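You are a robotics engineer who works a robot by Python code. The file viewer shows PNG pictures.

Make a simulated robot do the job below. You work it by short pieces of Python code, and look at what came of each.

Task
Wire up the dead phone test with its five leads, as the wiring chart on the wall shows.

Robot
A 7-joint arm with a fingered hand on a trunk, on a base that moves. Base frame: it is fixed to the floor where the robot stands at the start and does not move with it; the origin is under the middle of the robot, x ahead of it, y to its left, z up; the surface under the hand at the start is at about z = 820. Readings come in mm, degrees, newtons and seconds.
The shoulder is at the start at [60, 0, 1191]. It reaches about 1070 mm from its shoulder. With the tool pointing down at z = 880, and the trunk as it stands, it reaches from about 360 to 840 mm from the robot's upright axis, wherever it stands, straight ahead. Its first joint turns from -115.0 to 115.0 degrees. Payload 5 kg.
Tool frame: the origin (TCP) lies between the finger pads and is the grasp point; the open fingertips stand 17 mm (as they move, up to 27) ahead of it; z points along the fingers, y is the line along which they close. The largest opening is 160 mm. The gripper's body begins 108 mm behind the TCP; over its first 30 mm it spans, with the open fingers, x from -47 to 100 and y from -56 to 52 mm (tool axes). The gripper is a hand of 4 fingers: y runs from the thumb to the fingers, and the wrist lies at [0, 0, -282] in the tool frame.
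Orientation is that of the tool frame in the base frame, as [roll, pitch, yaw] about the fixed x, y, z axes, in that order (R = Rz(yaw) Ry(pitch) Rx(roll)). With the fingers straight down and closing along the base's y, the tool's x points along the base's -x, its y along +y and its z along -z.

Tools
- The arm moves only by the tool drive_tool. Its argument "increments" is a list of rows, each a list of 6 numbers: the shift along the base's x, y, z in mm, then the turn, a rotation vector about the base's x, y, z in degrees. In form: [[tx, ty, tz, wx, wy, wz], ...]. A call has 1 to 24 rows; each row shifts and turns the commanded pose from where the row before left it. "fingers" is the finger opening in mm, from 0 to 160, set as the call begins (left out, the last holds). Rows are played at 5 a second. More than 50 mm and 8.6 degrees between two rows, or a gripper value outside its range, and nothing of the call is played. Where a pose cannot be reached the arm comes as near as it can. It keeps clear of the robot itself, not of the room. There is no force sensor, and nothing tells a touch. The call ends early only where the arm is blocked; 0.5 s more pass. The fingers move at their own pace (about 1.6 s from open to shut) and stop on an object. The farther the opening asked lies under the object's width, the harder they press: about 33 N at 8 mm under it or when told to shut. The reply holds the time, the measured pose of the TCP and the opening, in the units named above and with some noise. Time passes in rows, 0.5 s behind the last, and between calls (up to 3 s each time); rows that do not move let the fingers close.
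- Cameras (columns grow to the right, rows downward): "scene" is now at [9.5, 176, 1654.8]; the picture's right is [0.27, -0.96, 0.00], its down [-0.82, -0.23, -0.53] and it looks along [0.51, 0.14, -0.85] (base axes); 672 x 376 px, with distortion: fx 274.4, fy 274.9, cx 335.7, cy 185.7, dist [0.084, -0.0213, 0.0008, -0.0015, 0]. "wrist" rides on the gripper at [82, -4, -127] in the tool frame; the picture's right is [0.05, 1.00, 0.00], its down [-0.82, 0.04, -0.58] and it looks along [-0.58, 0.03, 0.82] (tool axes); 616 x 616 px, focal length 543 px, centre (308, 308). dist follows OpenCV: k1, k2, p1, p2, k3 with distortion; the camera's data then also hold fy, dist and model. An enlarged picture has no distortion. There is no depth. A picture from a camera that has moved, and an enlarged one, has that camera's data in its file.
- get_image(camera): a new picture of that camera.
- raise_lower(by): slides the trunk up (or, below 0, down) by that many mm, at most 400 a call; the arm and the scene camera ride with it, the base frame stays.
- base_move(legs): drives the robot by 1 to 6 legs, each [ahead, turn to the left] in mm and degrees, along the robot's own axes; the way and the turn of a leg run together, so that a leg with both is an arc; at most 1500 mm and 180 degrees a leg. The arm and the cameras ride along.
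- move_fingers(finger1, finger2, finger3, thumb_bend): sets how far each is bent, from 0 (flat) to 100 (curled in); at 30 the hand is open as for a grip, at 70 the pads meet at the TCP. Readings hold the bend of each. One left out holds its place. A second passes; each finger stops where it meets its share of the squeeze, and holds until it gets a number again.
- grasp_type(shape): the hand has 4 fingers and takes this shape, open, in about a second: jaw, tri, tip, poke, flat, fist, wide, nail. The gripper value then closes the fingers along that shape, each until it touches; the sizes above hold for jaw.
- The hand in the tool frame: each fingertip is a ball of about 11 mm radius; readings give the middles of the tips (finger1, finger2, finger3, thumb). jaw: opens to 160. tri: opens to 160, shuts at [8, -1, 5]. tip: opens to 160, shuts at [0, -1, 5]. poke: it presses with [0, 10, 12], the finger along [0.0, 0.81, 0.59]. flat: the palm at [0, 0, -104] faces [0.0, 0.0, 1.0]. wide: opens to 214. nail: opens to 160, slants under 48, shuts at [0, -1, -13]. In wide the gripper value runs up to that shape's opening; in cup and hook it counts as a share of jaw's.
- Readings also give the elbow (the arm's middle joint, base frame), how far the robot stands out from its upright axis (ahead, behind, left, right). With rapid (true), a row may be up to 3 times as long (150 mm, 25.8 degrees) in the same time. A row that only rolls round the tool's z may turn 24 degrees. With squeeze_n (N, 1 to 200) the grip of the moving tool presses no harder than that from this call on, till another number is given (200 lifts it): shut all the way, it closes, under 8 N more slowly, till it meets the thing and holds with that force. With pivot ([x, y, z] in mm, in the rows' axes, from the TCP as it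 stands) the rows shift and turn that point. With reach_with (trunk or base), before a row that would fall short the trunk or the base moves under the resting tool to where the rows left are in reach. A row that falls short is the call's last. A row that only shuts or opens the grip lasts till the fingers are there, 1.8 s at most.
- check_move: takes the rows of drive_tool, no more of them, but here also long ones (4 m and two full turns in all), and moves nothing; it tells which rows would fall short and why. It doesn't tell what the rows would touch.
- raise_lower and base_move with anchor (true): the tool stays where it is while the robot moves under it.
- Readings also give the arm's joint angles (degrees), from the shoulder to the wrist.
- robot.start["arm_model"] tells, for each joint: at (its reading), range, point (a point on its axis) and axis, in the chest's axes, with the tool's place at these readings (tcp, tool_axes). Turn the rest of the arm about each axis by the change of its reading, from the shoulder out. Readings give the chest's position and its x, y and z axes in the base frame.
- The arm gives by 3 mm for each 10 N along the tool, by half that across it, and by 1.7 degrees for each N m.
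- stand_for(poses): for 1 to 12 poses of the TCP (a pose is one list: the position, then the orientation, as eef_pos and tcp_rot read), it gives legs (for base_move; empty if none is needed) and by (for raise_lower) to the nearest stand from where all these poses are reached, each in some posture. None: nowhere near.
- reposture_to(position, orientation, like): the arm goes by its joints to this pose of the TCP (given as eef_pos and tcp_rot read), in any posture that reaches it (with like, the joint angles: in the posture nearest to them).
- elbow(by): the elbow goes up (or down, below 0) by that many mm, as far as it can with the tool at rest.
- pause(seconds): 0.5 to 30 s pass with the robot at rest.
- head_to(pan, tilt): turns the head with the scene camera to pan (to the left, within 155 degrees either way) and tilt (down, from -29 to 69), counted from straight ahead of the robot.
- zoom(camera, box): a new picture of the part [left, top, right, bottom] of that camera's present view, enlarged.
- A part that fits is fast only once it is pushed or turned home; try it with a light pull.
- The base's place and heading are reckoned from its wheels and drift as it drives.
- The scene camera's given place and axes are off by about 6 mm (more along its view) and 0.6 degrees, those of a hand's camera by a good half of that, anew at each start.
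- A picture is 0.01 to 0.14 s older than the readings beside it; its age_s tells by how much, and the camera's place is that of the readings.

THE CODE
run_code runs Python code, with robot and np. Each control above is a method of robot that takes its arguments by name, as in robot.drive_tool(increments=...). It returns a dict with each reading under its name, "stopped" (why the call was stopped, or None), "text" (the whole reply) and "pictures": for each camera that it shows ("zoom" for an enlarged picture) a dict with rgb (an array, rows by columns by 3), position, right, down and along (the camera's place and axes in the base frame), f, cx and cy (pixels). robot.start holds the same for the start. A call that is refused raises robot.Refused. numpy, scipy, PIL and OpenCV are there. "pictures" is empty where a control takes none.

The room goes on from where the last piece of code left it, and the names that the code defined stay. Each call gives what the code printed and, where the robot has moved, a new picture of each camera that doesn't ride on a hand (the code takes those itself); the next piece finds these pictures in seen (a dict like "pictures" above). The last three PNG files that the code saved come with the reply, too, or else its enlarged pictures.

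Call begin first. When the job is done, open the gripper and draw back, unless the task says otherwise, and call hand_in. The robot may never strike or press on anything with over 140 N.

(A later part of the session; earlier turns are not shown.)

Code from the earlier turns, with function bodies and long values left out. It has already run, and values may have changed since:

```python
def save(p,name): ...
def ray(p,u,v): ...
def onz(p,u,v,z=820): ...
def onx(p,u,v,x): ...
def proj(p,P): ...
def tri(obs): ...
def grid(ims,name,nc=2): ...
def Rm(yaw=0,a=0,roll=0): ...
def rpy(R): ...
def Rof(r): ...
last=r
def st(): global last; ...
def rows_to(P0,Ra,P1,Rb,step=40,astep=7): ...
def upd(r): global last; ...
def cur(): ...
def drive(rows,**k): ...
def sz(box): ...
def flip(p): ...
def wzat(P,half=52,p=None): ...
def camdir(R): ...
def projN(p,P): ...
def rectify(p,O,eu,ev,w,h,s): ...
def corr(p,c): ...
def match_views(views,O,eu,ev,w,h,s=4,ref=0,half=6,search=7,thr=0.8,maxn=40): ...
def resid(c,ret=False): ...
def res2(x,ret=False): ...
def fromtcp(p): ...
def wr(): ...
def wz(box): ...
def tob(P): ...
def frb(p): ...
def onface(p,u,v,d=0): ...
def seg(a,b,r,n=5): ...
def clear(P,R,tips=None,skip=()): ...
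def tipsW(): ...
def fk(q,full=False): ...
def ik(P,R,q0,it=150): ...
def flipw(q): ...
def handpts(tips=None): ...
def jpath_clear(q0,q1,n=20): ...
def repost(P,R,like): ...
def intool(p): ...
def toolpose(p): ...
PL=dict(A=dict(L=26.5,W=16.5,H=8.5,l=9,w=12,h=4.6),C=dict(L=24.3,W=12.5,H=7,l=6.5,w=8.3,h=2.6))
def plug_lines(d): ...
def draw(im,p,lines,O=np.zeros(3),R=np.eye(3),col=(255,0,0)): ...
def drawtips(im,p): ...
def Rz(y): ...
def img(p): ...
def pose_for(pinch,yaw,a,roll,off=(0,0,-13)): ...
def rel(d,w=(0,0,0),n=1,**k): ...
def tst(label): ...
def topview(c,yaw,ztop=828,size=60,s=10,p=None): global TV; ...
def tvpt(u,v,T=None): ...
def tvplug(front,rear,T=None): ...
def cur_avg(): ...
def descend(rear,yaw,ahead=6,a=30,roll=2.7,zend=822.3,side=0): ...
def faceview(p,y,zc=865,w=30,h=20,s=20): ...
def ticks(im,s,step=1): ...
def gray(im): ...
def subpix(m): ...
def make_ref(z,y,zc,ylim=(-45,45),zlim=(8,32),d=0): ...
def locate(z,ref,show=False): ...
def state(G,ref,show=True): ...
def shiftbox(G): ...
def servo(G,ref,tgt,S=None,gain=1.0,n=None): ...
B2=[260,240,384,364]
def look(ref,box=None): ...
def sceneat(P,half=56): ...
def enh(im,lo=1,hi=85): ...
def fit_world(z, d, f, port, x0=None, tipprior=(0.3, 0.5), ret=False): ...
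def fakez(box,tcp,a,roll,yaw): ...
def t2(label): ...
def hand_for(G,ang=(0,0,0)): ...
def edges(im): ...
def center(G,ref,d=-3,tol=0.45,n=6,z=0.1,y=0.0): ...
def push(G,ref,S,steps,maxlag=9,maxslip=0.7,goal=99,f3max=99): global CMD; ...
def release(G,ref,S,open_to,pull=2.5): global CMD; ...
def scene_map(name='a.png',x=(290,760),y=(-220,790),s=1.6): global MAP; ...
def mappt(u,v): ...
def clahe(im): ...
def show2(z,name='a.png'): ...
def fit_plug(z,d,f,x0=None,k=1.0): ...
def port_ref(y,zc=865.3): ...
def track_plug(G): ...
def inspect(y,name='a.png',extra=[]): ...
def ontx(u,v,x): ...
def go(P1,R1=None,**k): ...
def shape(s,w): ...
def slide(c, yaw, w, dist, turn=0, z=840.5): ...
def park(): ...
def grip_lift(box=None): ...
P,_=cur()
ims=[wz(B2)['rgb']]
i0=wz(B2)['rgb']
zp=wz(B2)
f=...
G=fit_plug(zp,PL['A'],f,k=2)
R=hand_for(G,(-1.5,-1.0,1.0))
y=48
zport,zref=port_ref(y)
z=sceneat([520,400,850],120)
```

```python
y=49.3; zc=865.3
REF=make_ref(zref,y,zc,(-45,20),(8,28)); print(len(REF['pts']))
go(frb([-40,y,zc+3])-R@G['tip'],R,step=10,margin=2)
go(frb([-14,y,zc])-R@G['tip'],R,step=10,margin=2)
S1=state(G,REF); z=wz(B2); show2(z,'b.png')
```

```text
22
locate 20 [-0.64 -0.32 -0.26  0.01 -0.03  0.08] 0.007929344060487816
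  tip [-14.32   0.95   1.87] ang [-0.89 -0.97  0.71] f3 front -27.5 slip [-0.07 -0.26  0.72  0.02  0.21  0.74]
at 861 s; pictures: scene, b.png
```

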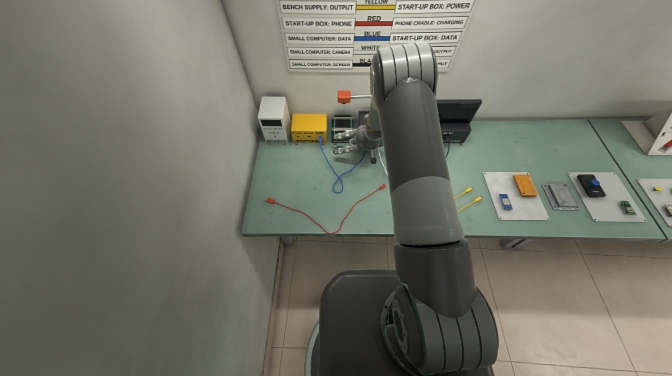

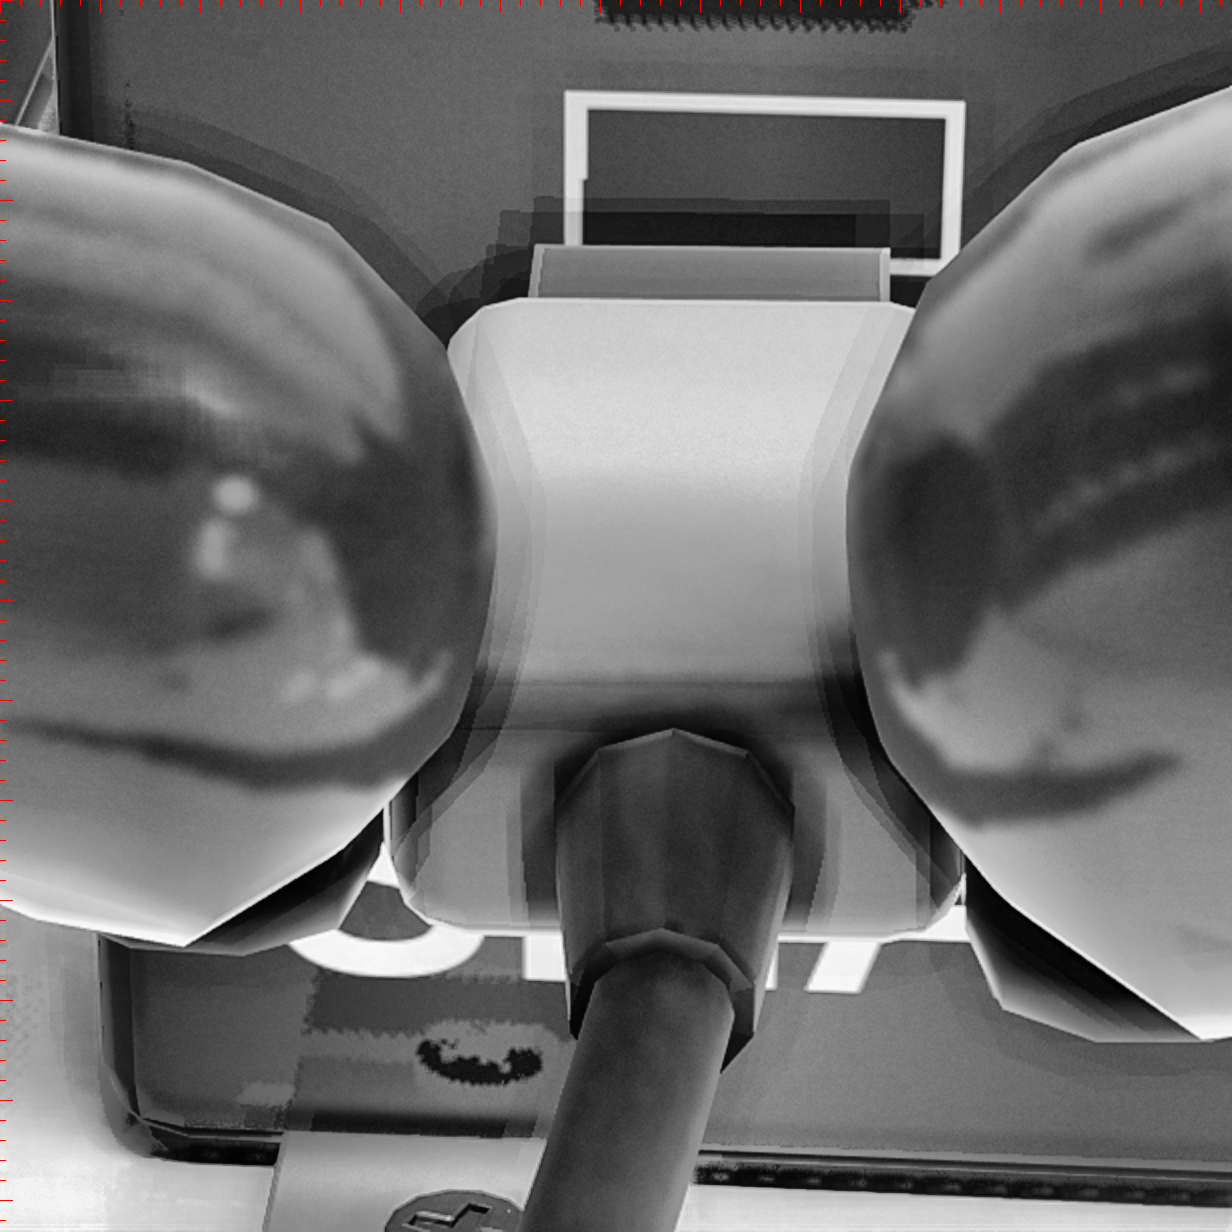

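```python
f=dict(tl=(535,244),tr=(890,248),front=[(540,297),(880,302)],left=[(389,815),(391,845)],right=[(966,870)],bottom=[(490,931),(870,940)],root=(674,810),end=(662,1010))
G=fit_plug(z,PL['A'],f,k=2); G['box']=B2
P,R0_=cur(); tip=P+R0_@G['tip']; R=hand_for(G,(-1.5,-1.0,0.5))
go(tip-R@G['tip'],R,margin=0)
S1=center(G,REF,d=-2.5,tol=0.3); CMD=S1['tip'][0]; print(S1['f3'])
S1,ims=push(G,REF,S1,[2,2,2,2,2,2,2,2,2,2],maxlag=7,goal=12,f3max=6)
grid([ims[0],ims[min(2,len(ims)-1)],ims[-1],wr()['rgb']],'a.png',2); print(S1['f3'])
```

```text
tip (fwd,left,up) [35.97 -3.37  1.73] rear [-0.18 -2.53 -1.46] roll,pitch(down+),yaw [-2.34 -5.04 -1.33] res [ 0.02 -0.01 -0.01  0.    0.01 -0.    0.   -0.03  0.01 -0.01  0.01  0.02  0.01]
centred 4 [-2.24  0.04  0.16] [-1.44 -1.4   0.48] f3 -13.7 slip [-0.02 -0.    0.94 -0.    0.02  0.93]
[-23.71 177.69 895.68]
tip [-0.8   0.09  0.72] ang [-1.46 -1.44  0.52] lag 0.6 f3 -12.4 slip [-0.01 -0.01  0.93  0.    0.01  0.86]
tip [0.6  0.12 0.65] ang [-1.42 -1.39  0.55] lag 1.2 f3 -11.0 slip [-0.06  0.28  0.94  0.01 -0.02  0.88]
tip [1.73 0.11 0.34] ang [-1.44 -1.36  0.59] lag 2.0 f3 -10.0 slip [-0.06  0.12  0.93  0.01  0.01  0.89]
tip [2.69 0.1  0.18] ang [-1.47 -1.38  0.72] lag 3.1 f3 -9.3 slip [-0.06  0.07  0.87 -0.    0.02  0.92]
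tip [3.93 0.06 0.69] ang [-1.51 -1.27  0.59] lag 3.8 f3 -7.7 slip [-0.14  0.33  0.68 -0.01 -0.02  0.9 ]
tip [4.79 0.12 0.15] ang [-1.5  -1.22  0.6 ] lag 5.0 f3 -6.9 slip [-0.09  0.05  0.57 -0.03  0.02  0.91]
tip [ 7.38  0.16 -0.09] ang [-1.45 -1.37  0.53] lag 4.4 f3 -4.2 slip [-0.01 -0.17  0.5  -0.05  0.07  0.9 ]
tip [9.05 0.24 0.05] ang [-1.47 -1.16  0.46] lag 4.7 f3 -2.2 slip [-0.06  0.02  0.67 -0.08  0.03  0.91]
tip [10.03  0.27  0.58] ang [-1.49 -1.28  0.53] lag 5.7 f3 -1.5 slip [-0.28  0.69  0.64 -0.17  0.68  0.88]
tip [10.85  0.32  0.78] ang [-1.48 -1.16  0.67] lag 6.9 f3 -0.9 slip [-0.46  1.17  0.63 -0.21  1.28  0.87]
[-10.93 177.92 896.29]
at 869 s; pictures: scene, a.png
```

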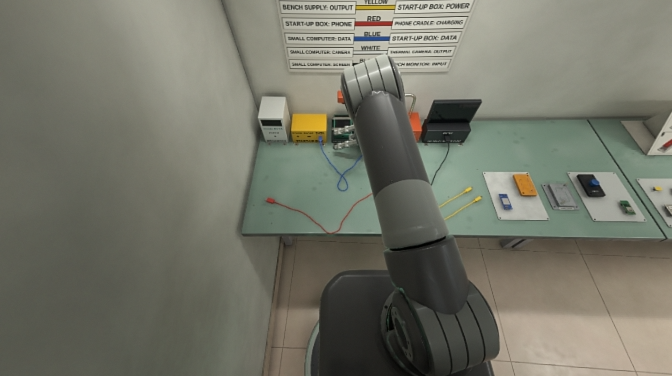

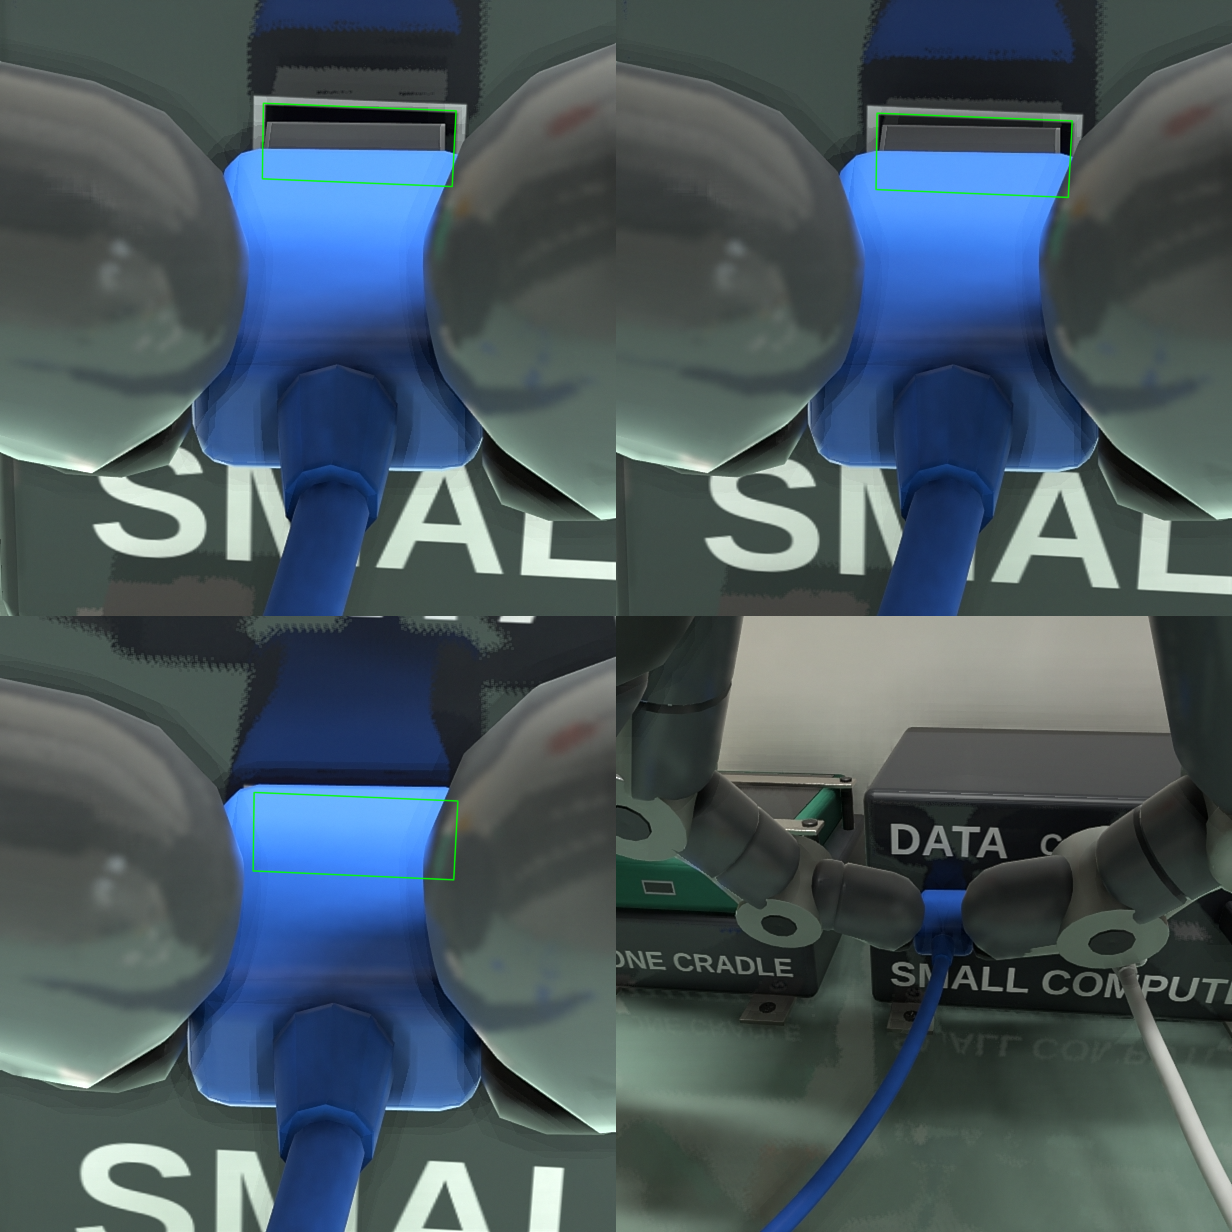

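```python
z1,p=release(G,REF,S1,open_to=22,pull=2)
z2=inspect(y-24,'a.png',[z1['rgb'],p['rgb']])
p2=wr(); grid([wzat(frb([-8,yy,866]),52,p2)['rgb'] for yy in (49.3,0.5)],'b.png')
```

```text
pulled: tip [11.72  0.34  1.58] slip [-0.28  2.11  0.66 -0.11  2.23  0.  ]
rest: tip [11.66  0.29  1.34]
nail 22.7 [[29.4, 125.6, -15.0], [0.3, 22.3, -11.8], [-29.7, 125.0, -14.5], [0.2, -24.4, -13.8]]
at 877 s; pictures: scene, a.png, b.png
```

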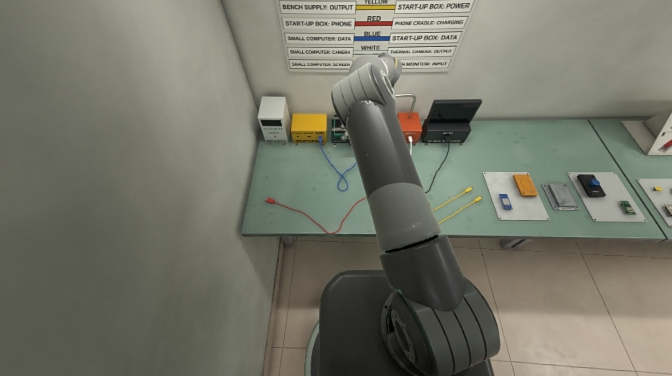

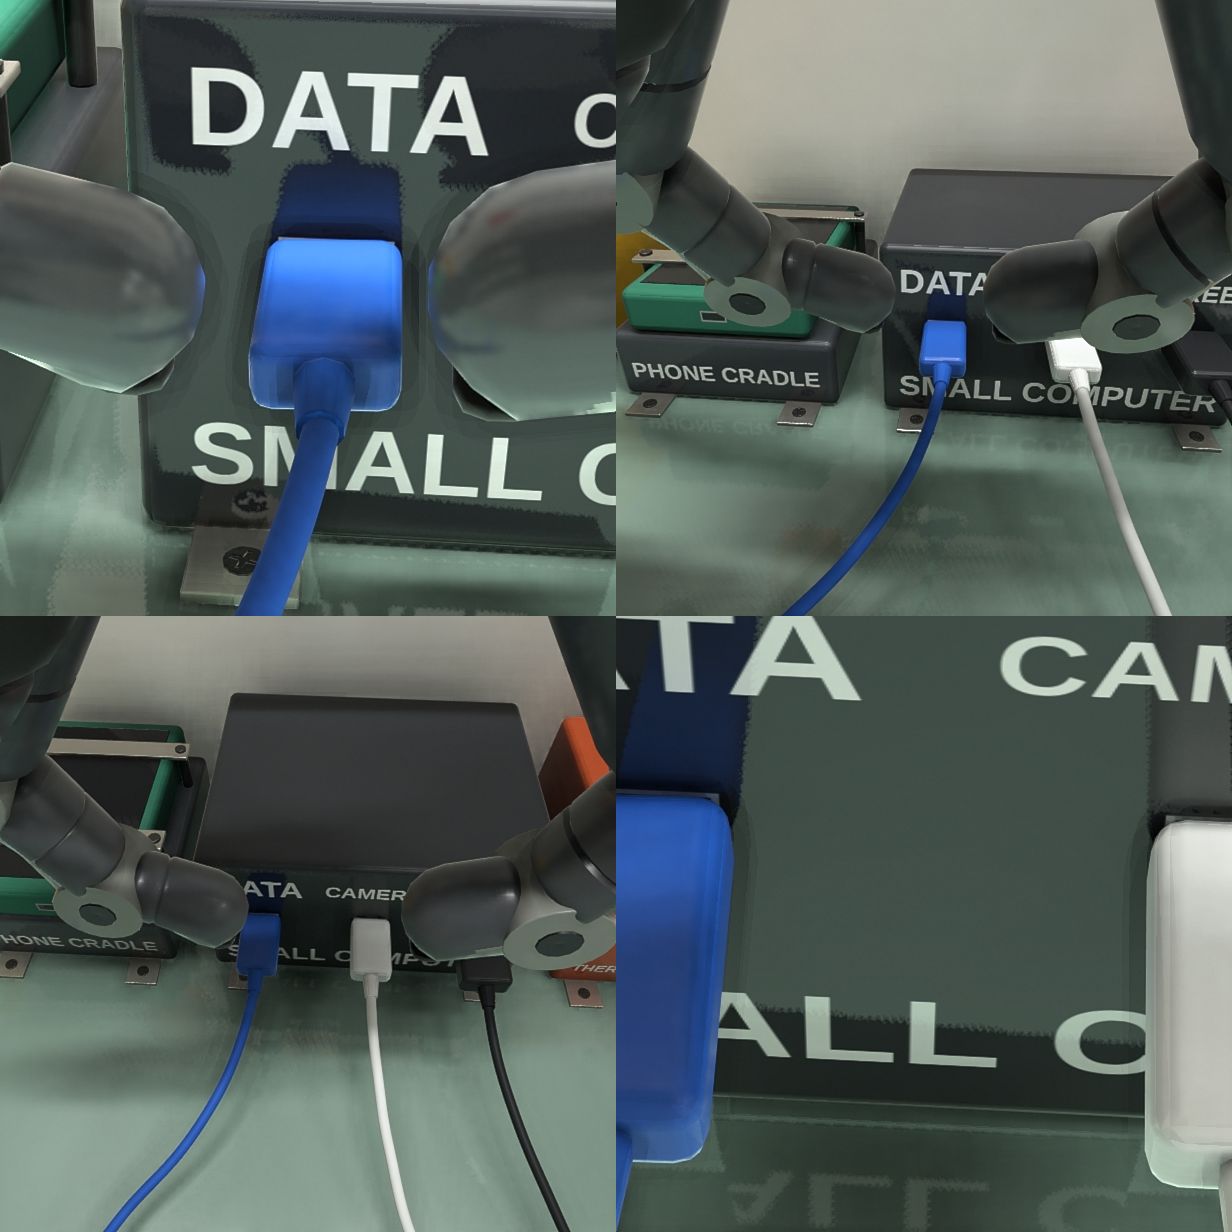

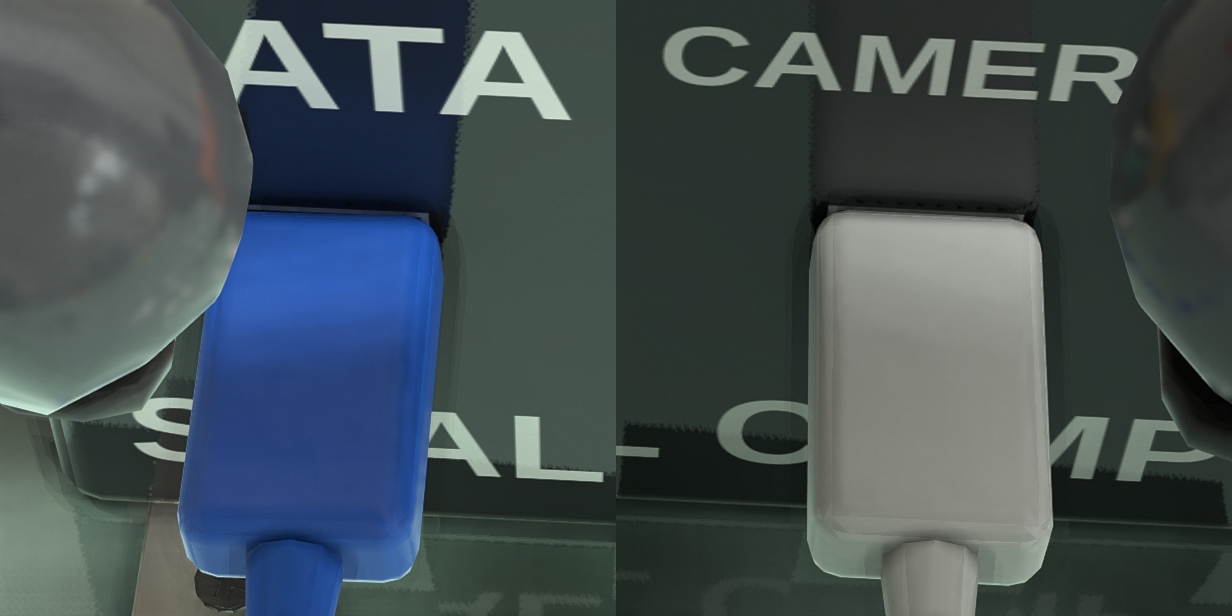

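```python
park(); scene_map('a.png')
```

```text
[12.0, 53.1, -48.7, 81.4, -116.7, -76.5, 72.6] [268.7, 181.1, 1508.9]
at 880 s; pictures: scene, a.png
```

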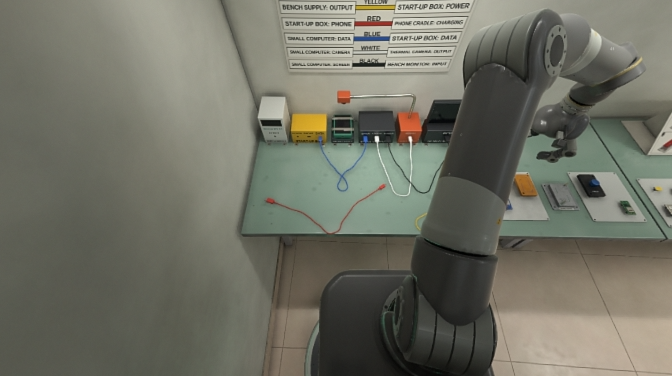

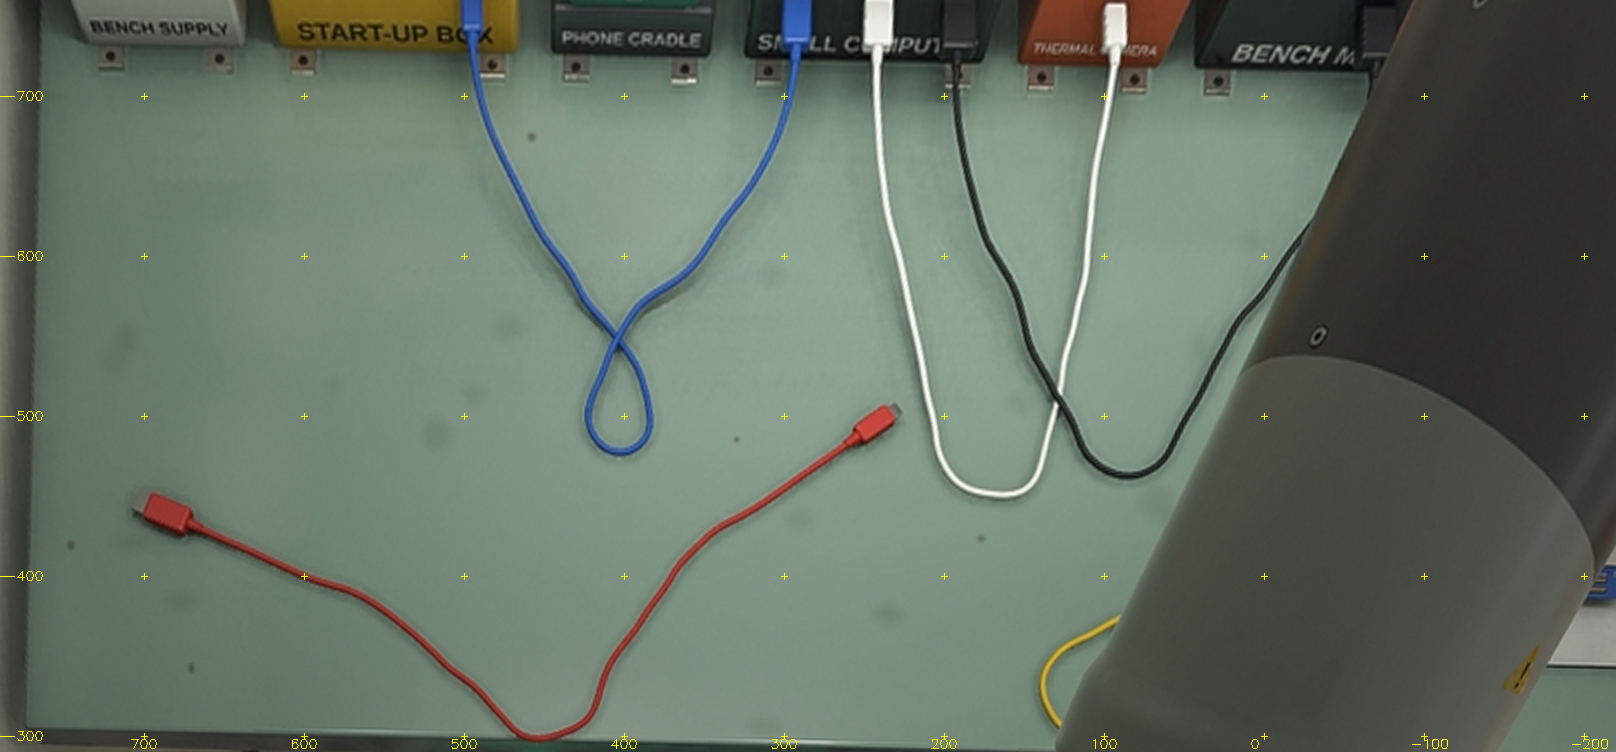

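```python
c=np.array([488,243.]); yw=-55
Q=c+(Rz(yw)@[25,0,0])[:2]
go([Q[0],Q[1],980],Rm(yw,0),fingers=23); go([Q[0],Q[1],882],Rm(yw,0)); print(last['joint angles'],last['elbow'])
p=wr(); im=topview(c,yw,827,50,12,p); grid([im,p['rgb']],'a.png',2)
```

```text
[-25.7, 62.8, -40.4, 100.6, -106.6, -48.3, 108.0] [296.1, 411.0, 1446.5]
at 884 s; pictures: scene, a.png
```

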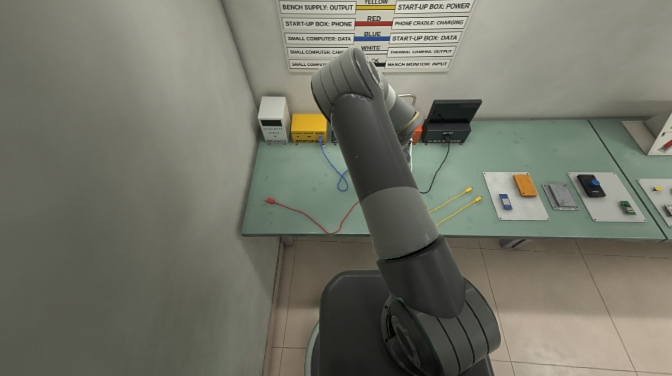

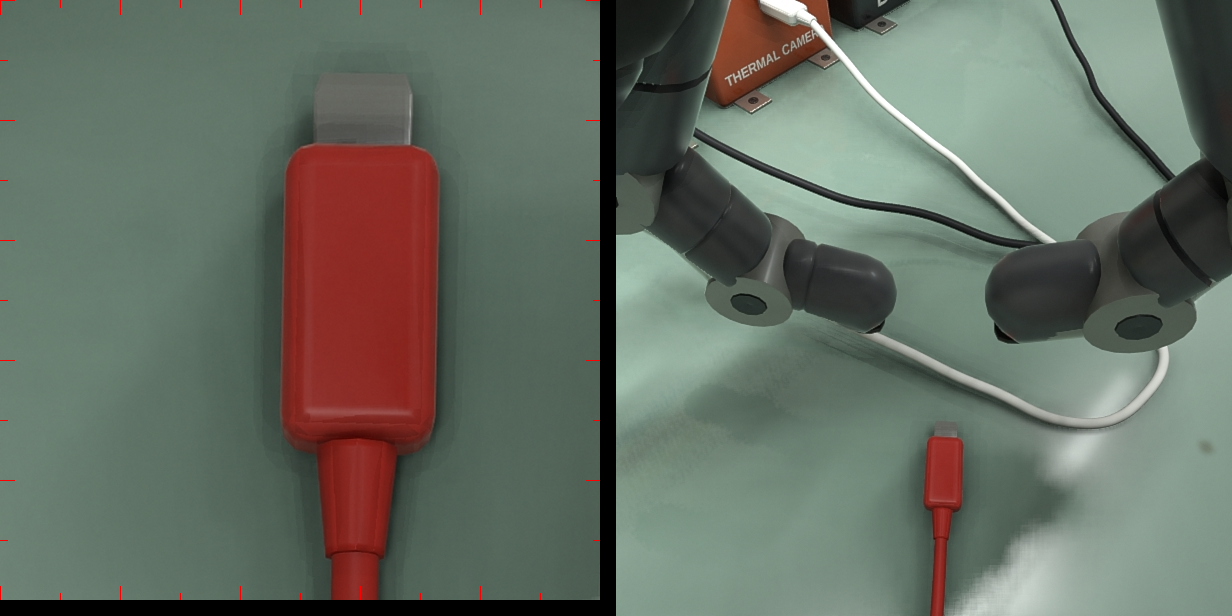

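```python
def grip_lift(box=None):
    box=box or B2
    ims=[wz([230,240,410,420])['rgb']]
    drive([[0]*6],fingers=0,squeeze_n=6); upd(robot.pause(seconds=1)); w0=last['width']; print('6N',w0,cur()[0]); ims.append(wz(box)['rgb'])
    drive([[0]*6]*3,squeeze_n=200); upd(robot.pause(seconds=1.5)); print('full',last['width'],cur()[0])
    if w0-last['width']<1.2:
        drive([[0]*6]*3,fingers=w0+9); drive([[0]*6],fingers=0,squeeze_n=200); upd(robot.pause(seconds=1.5)); print('again',last['width'],cur()[0])
    upd(robot.move_fingers(finger1=0,finger3=0)); upd(robot.pause(seconds=0.5)); ims.append(wz(box)['rgb'])
    rel([0,0,12],n=3); rel([0,0,24],n=3); upd(robot.move_fingers(finger3=0)); print(last['fingertips']); z=wz(box); ims.append(z['rgb'])
    grid(ims,'a.png',2); return z
rear,yaw=tvplug((363,145),(358,431))
descend(rear,yaw,ahead=7,a=31,roll=3.3,zend=820.8)
B4=[282,272,378,368]
zp=grip_lift(B4); show2(zp,'b.png'); print(cur()[0],last['joint angles'])
```

```text
rear [477.78 249.17 827.  ] yaw -56.0 len 23.8
cam [482.65 243.06 834.47] tcp [482.2 245.3 833.5]
down [481.3 244.8 823.6] rot err [ 0.38 -0.07  0.01] [829.69 835.5  860.15 834.31] [-51.8, 76.4, -43.1, 114.2, -53.4, -14.4, 65.7]
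6N 5.7 [481.5 246.6 824.2]
full 5.7 [481.7 246.8 824.2]
again 5.7 [481.6 245.9 822. ]
[[30.5, 125.3, -15.7], [0.4, 10.8, -12.2], [-30.7, 123.5, -13.9], [0.1, -17.8, -14.6]]
[480.3 245.  855.3] [-50.1, 69.7, -41.9, 116.7, -59.2, -10.2, 64.2]
at 902 s; pictures: scene, a.png, b.png
```

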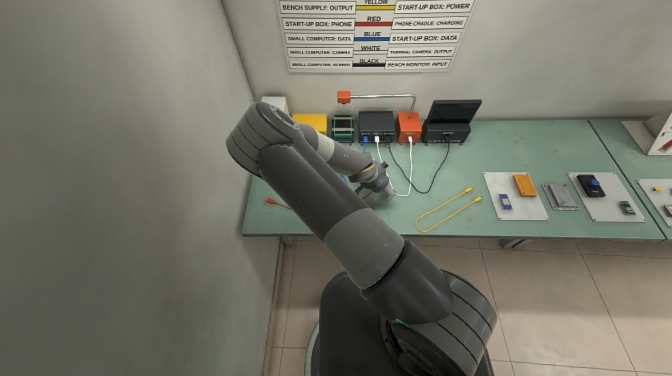

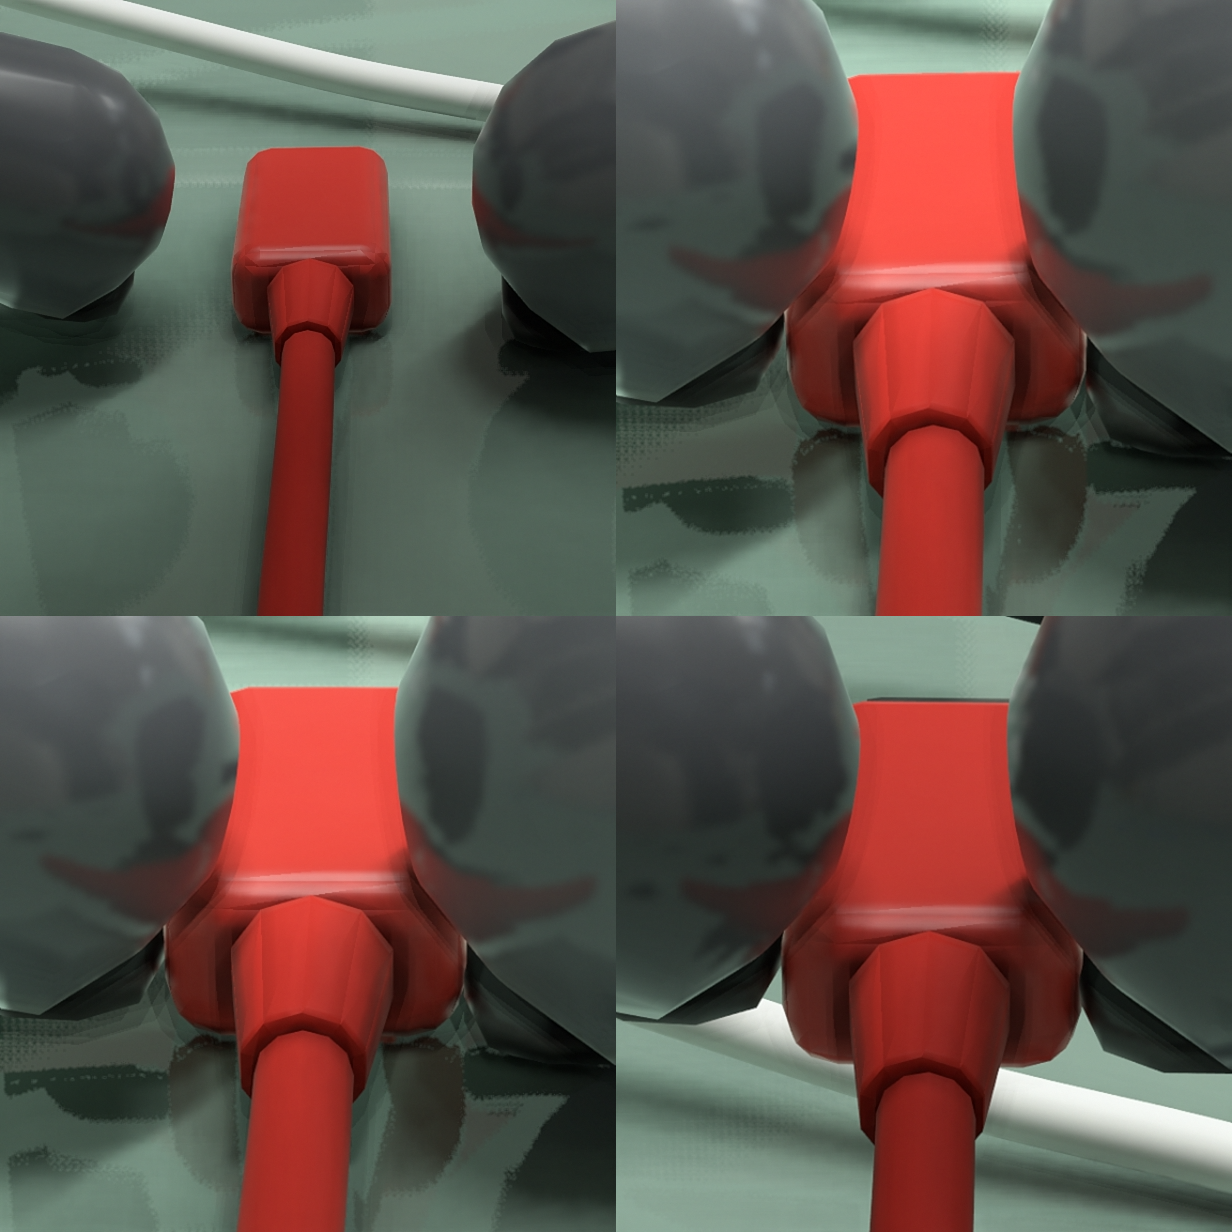

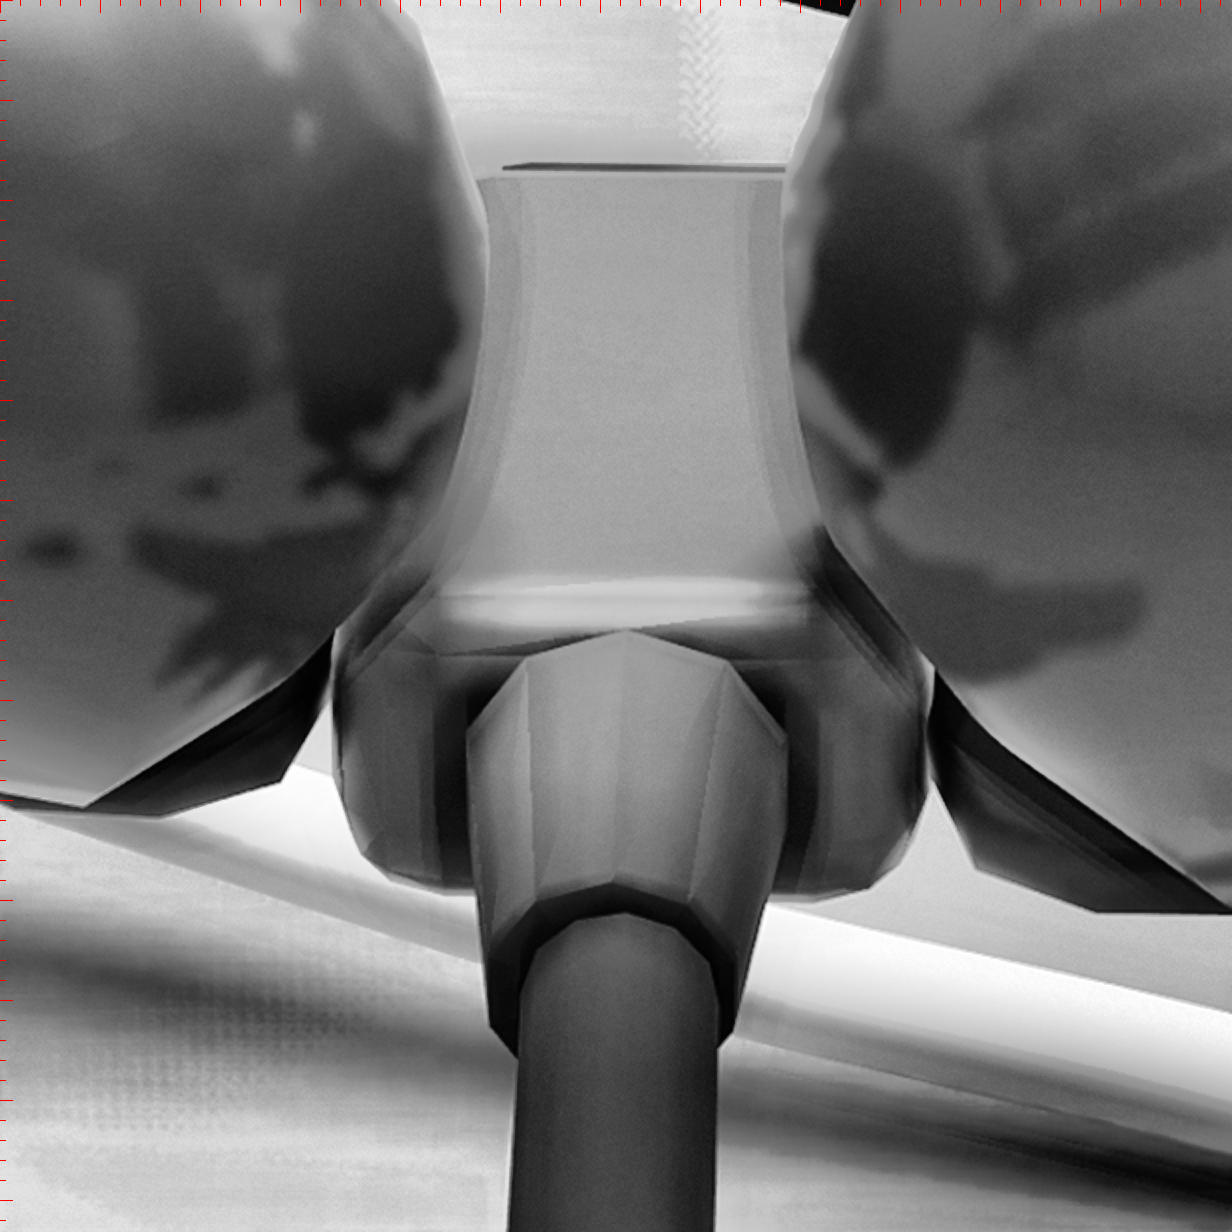

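```python
rel([0,0,-27],n=4); rel([0,0,-5.5],n=3); print(cur()[0])
drive([[0]*6]*3,fingers=16); print(last['width'],cur()[0])
ims=[wz(B4)['rgb']]
drive([[0]*6],fingers=0,squeeze_n=200); upd(robot.pause(seconds=1.5)); print(last['width'],last['fingertips'],cur()[0]); ims.append(wz(B4)['rgb'])
upd(robot.move_fingers(finger1=0,finger3=0)); upd(robot.pause(seconds=0.5)); ims.append(wz(B4)['rgb'])
rel([0,0,12],n=3); rel([0,0,21],n=3); upd(robot.move_fingers(finger3=0)); print(last['fingertips']); zp=wz(B4); ims.append(zp['rgb'])
grid(ims,'a.png',2); show2(zp,'b.png')
```

```text
[480.  245.8 823.5]
13.4 [479.9 246.1 823.3]
2.4 [[29.6, 119.4, -10.3], [0.9, 12.4, -10.8], [-30.0, 107.8, -2.6], [-0.5, -16.8, -12.3]] [481.4 246.8 826.5]
[[29.6, 126.4, -16.7], [0.9, 12.4, -10.8], [-29.9, 126.0, -15.5], [-0.5, -16.8, -12.3]]
at 912 s; pictures: scene, a.png, b.png
```

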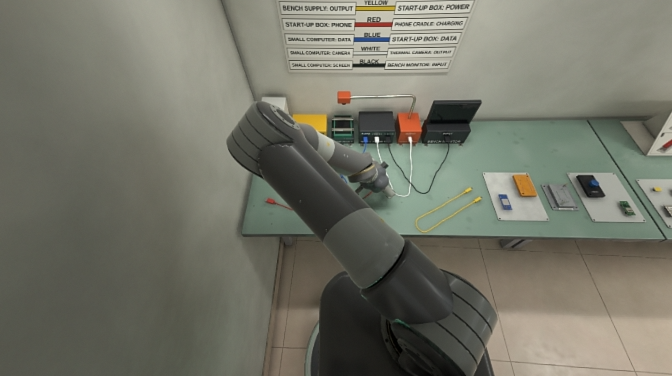

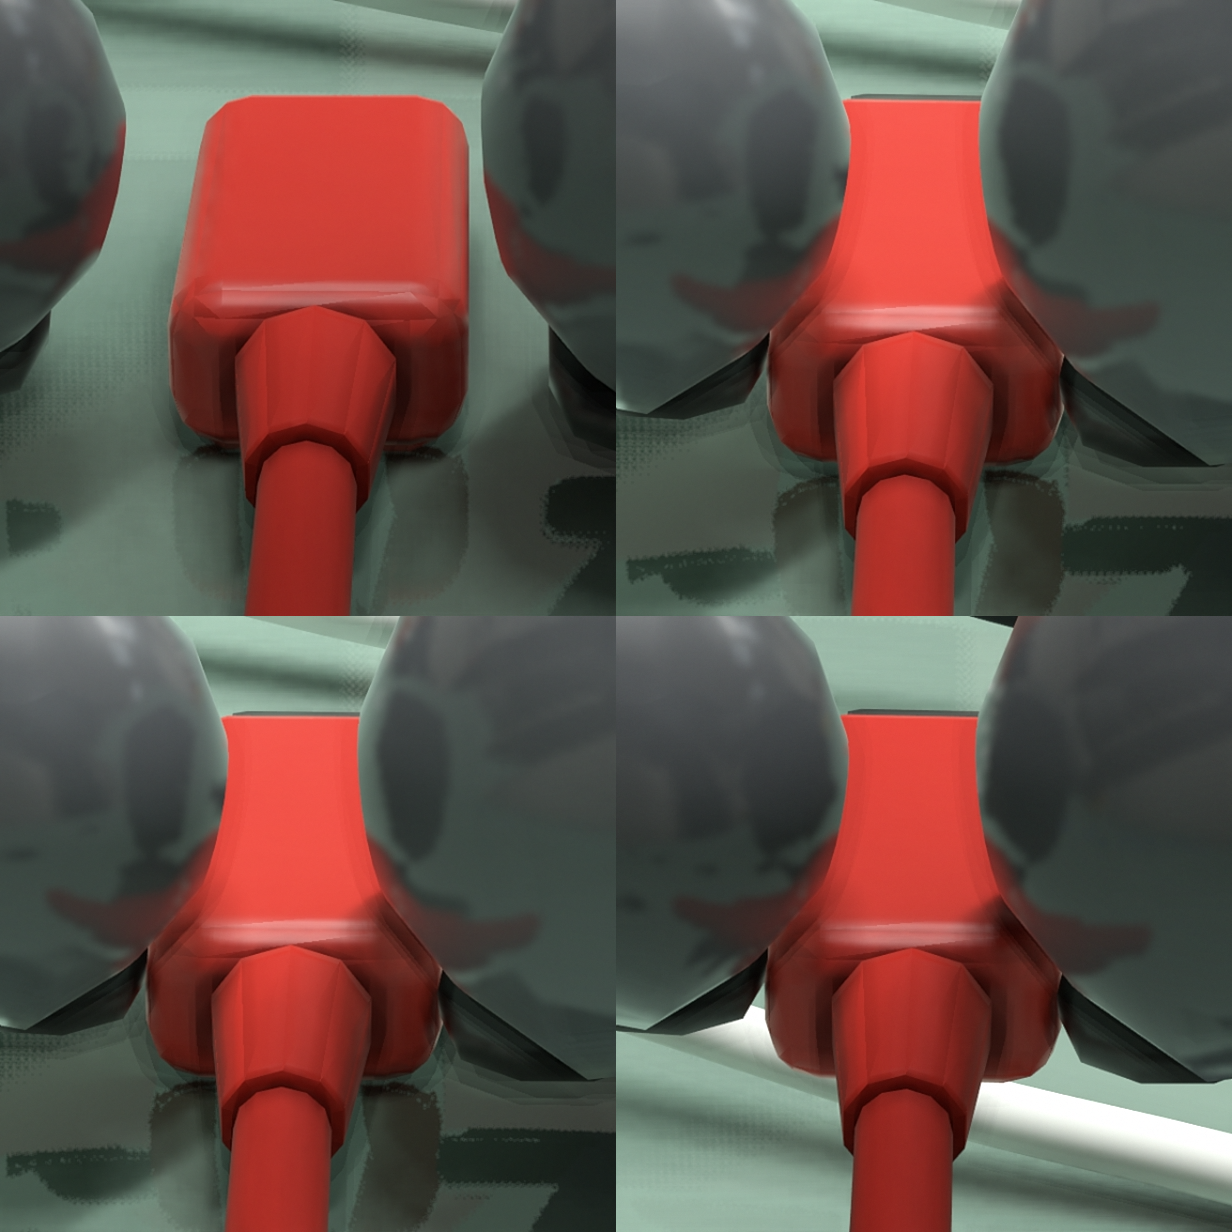

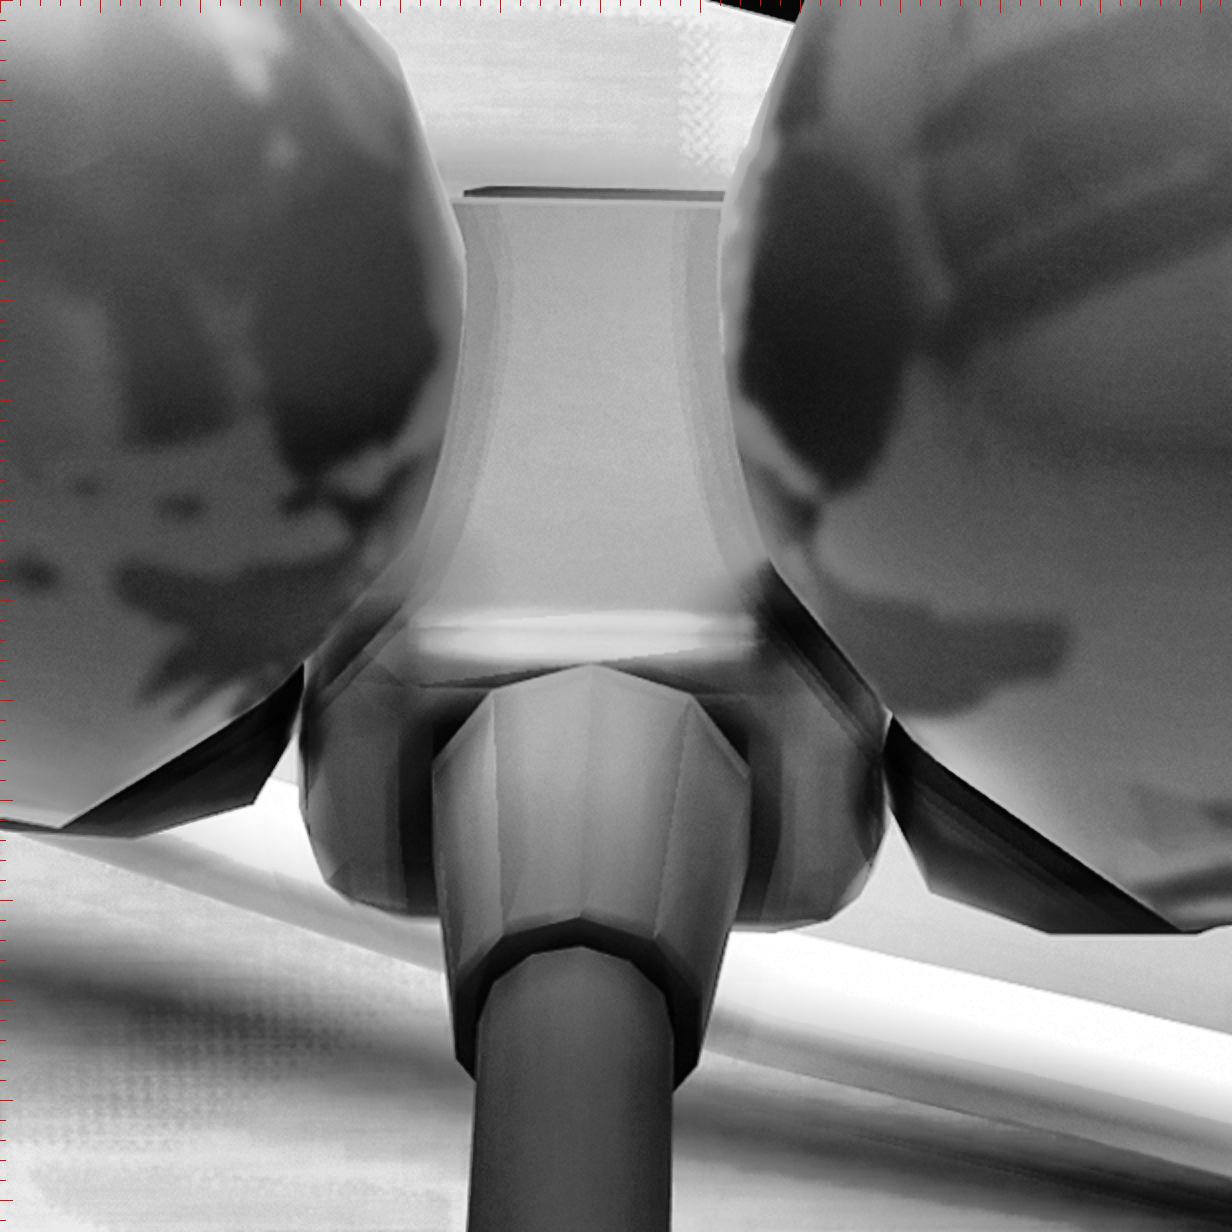

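```python
f=dict(tl=(464,185),ttop=[(720,191)],front=[(480,197),(715,202)],left=[(299,750),(299,800)],right=[(887,790),(886,820)],bottom=[(420,920),(770,933)],root=(591,780),end=(578,1030))
G=fit_plug(zp,PL['Cb'],f,k=2); G['box']=B4
go([490,250,960],Rm(-45,22,0),step=25,astep=5)
go([520,220,1080],Rm(-20,22,0),step=25,astep=5); print(last['joint angles'])
z1=sceneat([450,550,830],100)
go([540,170,1100],Rm(-10,22,0),step=15,astep=5); print(last['joint angles'],track_plug(G)[0])
z2=sceneat([450,550,830],100); grid([z1['rgb'],z2['rgb']],'a.png')
```

```text
tip (fwd,left,up) [26.43 -3.29 -1.52] rear [-4.94 -2.65 -2.55] roll,pitch(down+),yaw [-1.57 -1.89 -1.17] res [-0.    0.   -0.01 -0.02  0.01 -0.01 -0.    0.    0.01 -0.02  0.02  0.03 -0.01]
[21.1, 25.7, 21.9, 119.2, -52.6, 25.1, -39.0]
[39.1, 28.3, 33.8, 115.0, -45.1, 25.9, -65.9] [0.05 0.13 0.8  0.07 0.43 0.66]
at 918 s; pictures: scene, a.png
```

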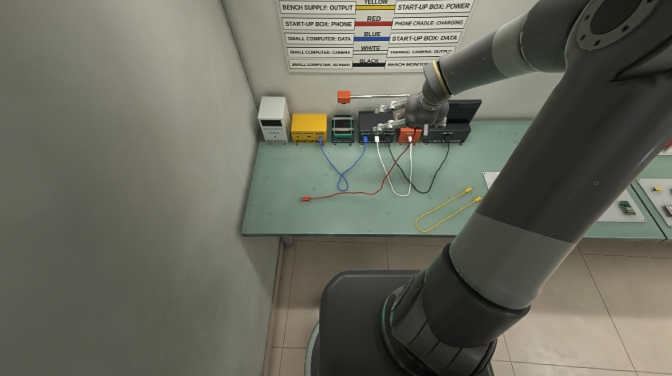

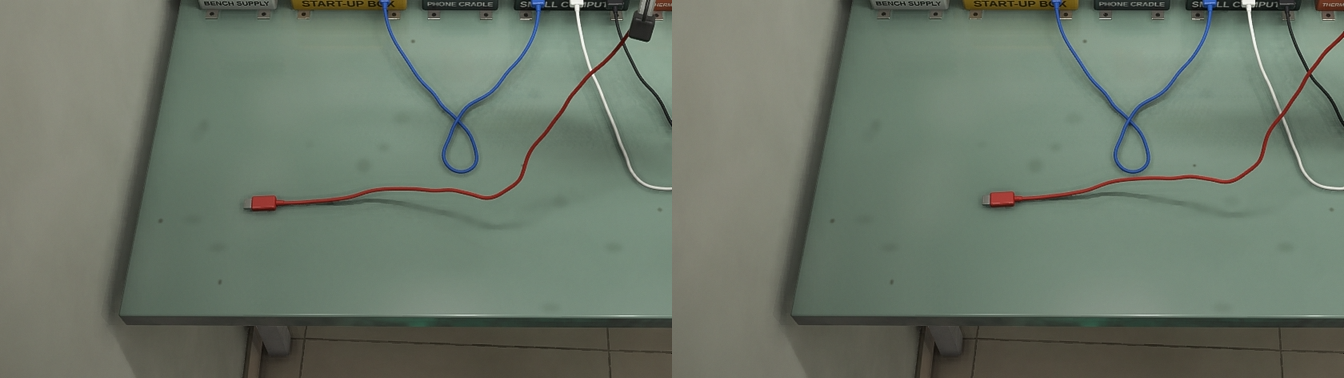

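```python
R=hand_for(G,(3.0,-1.8,2.8)); y=146.3
go([570,250,1020],Rm(-5,25,0),step=20,astep=5)
go(frb([-110,y-30,930])-R@G['tip'],R,step=20,astep=5)
go(frb([-55,y,857])-R@G['tip'],R,step=20)
print(last['joint angles'],last['elbow'],track_plug(G)[0])
zport,zref=port_ref(y); z=sceneat([520,400,850],120); grid([z['rgb'],wr()['rgb']],'b.png')
```

```text
[-20.9, 61.6, -13.5, 97.7, -38.3, -15.0, -26.7] [302.5, 398.5, 1445.4] [0.14 0.08 0.59 0.11 0.51 0.72]
at 924 s; pictures: scene, a.png, b.png
```

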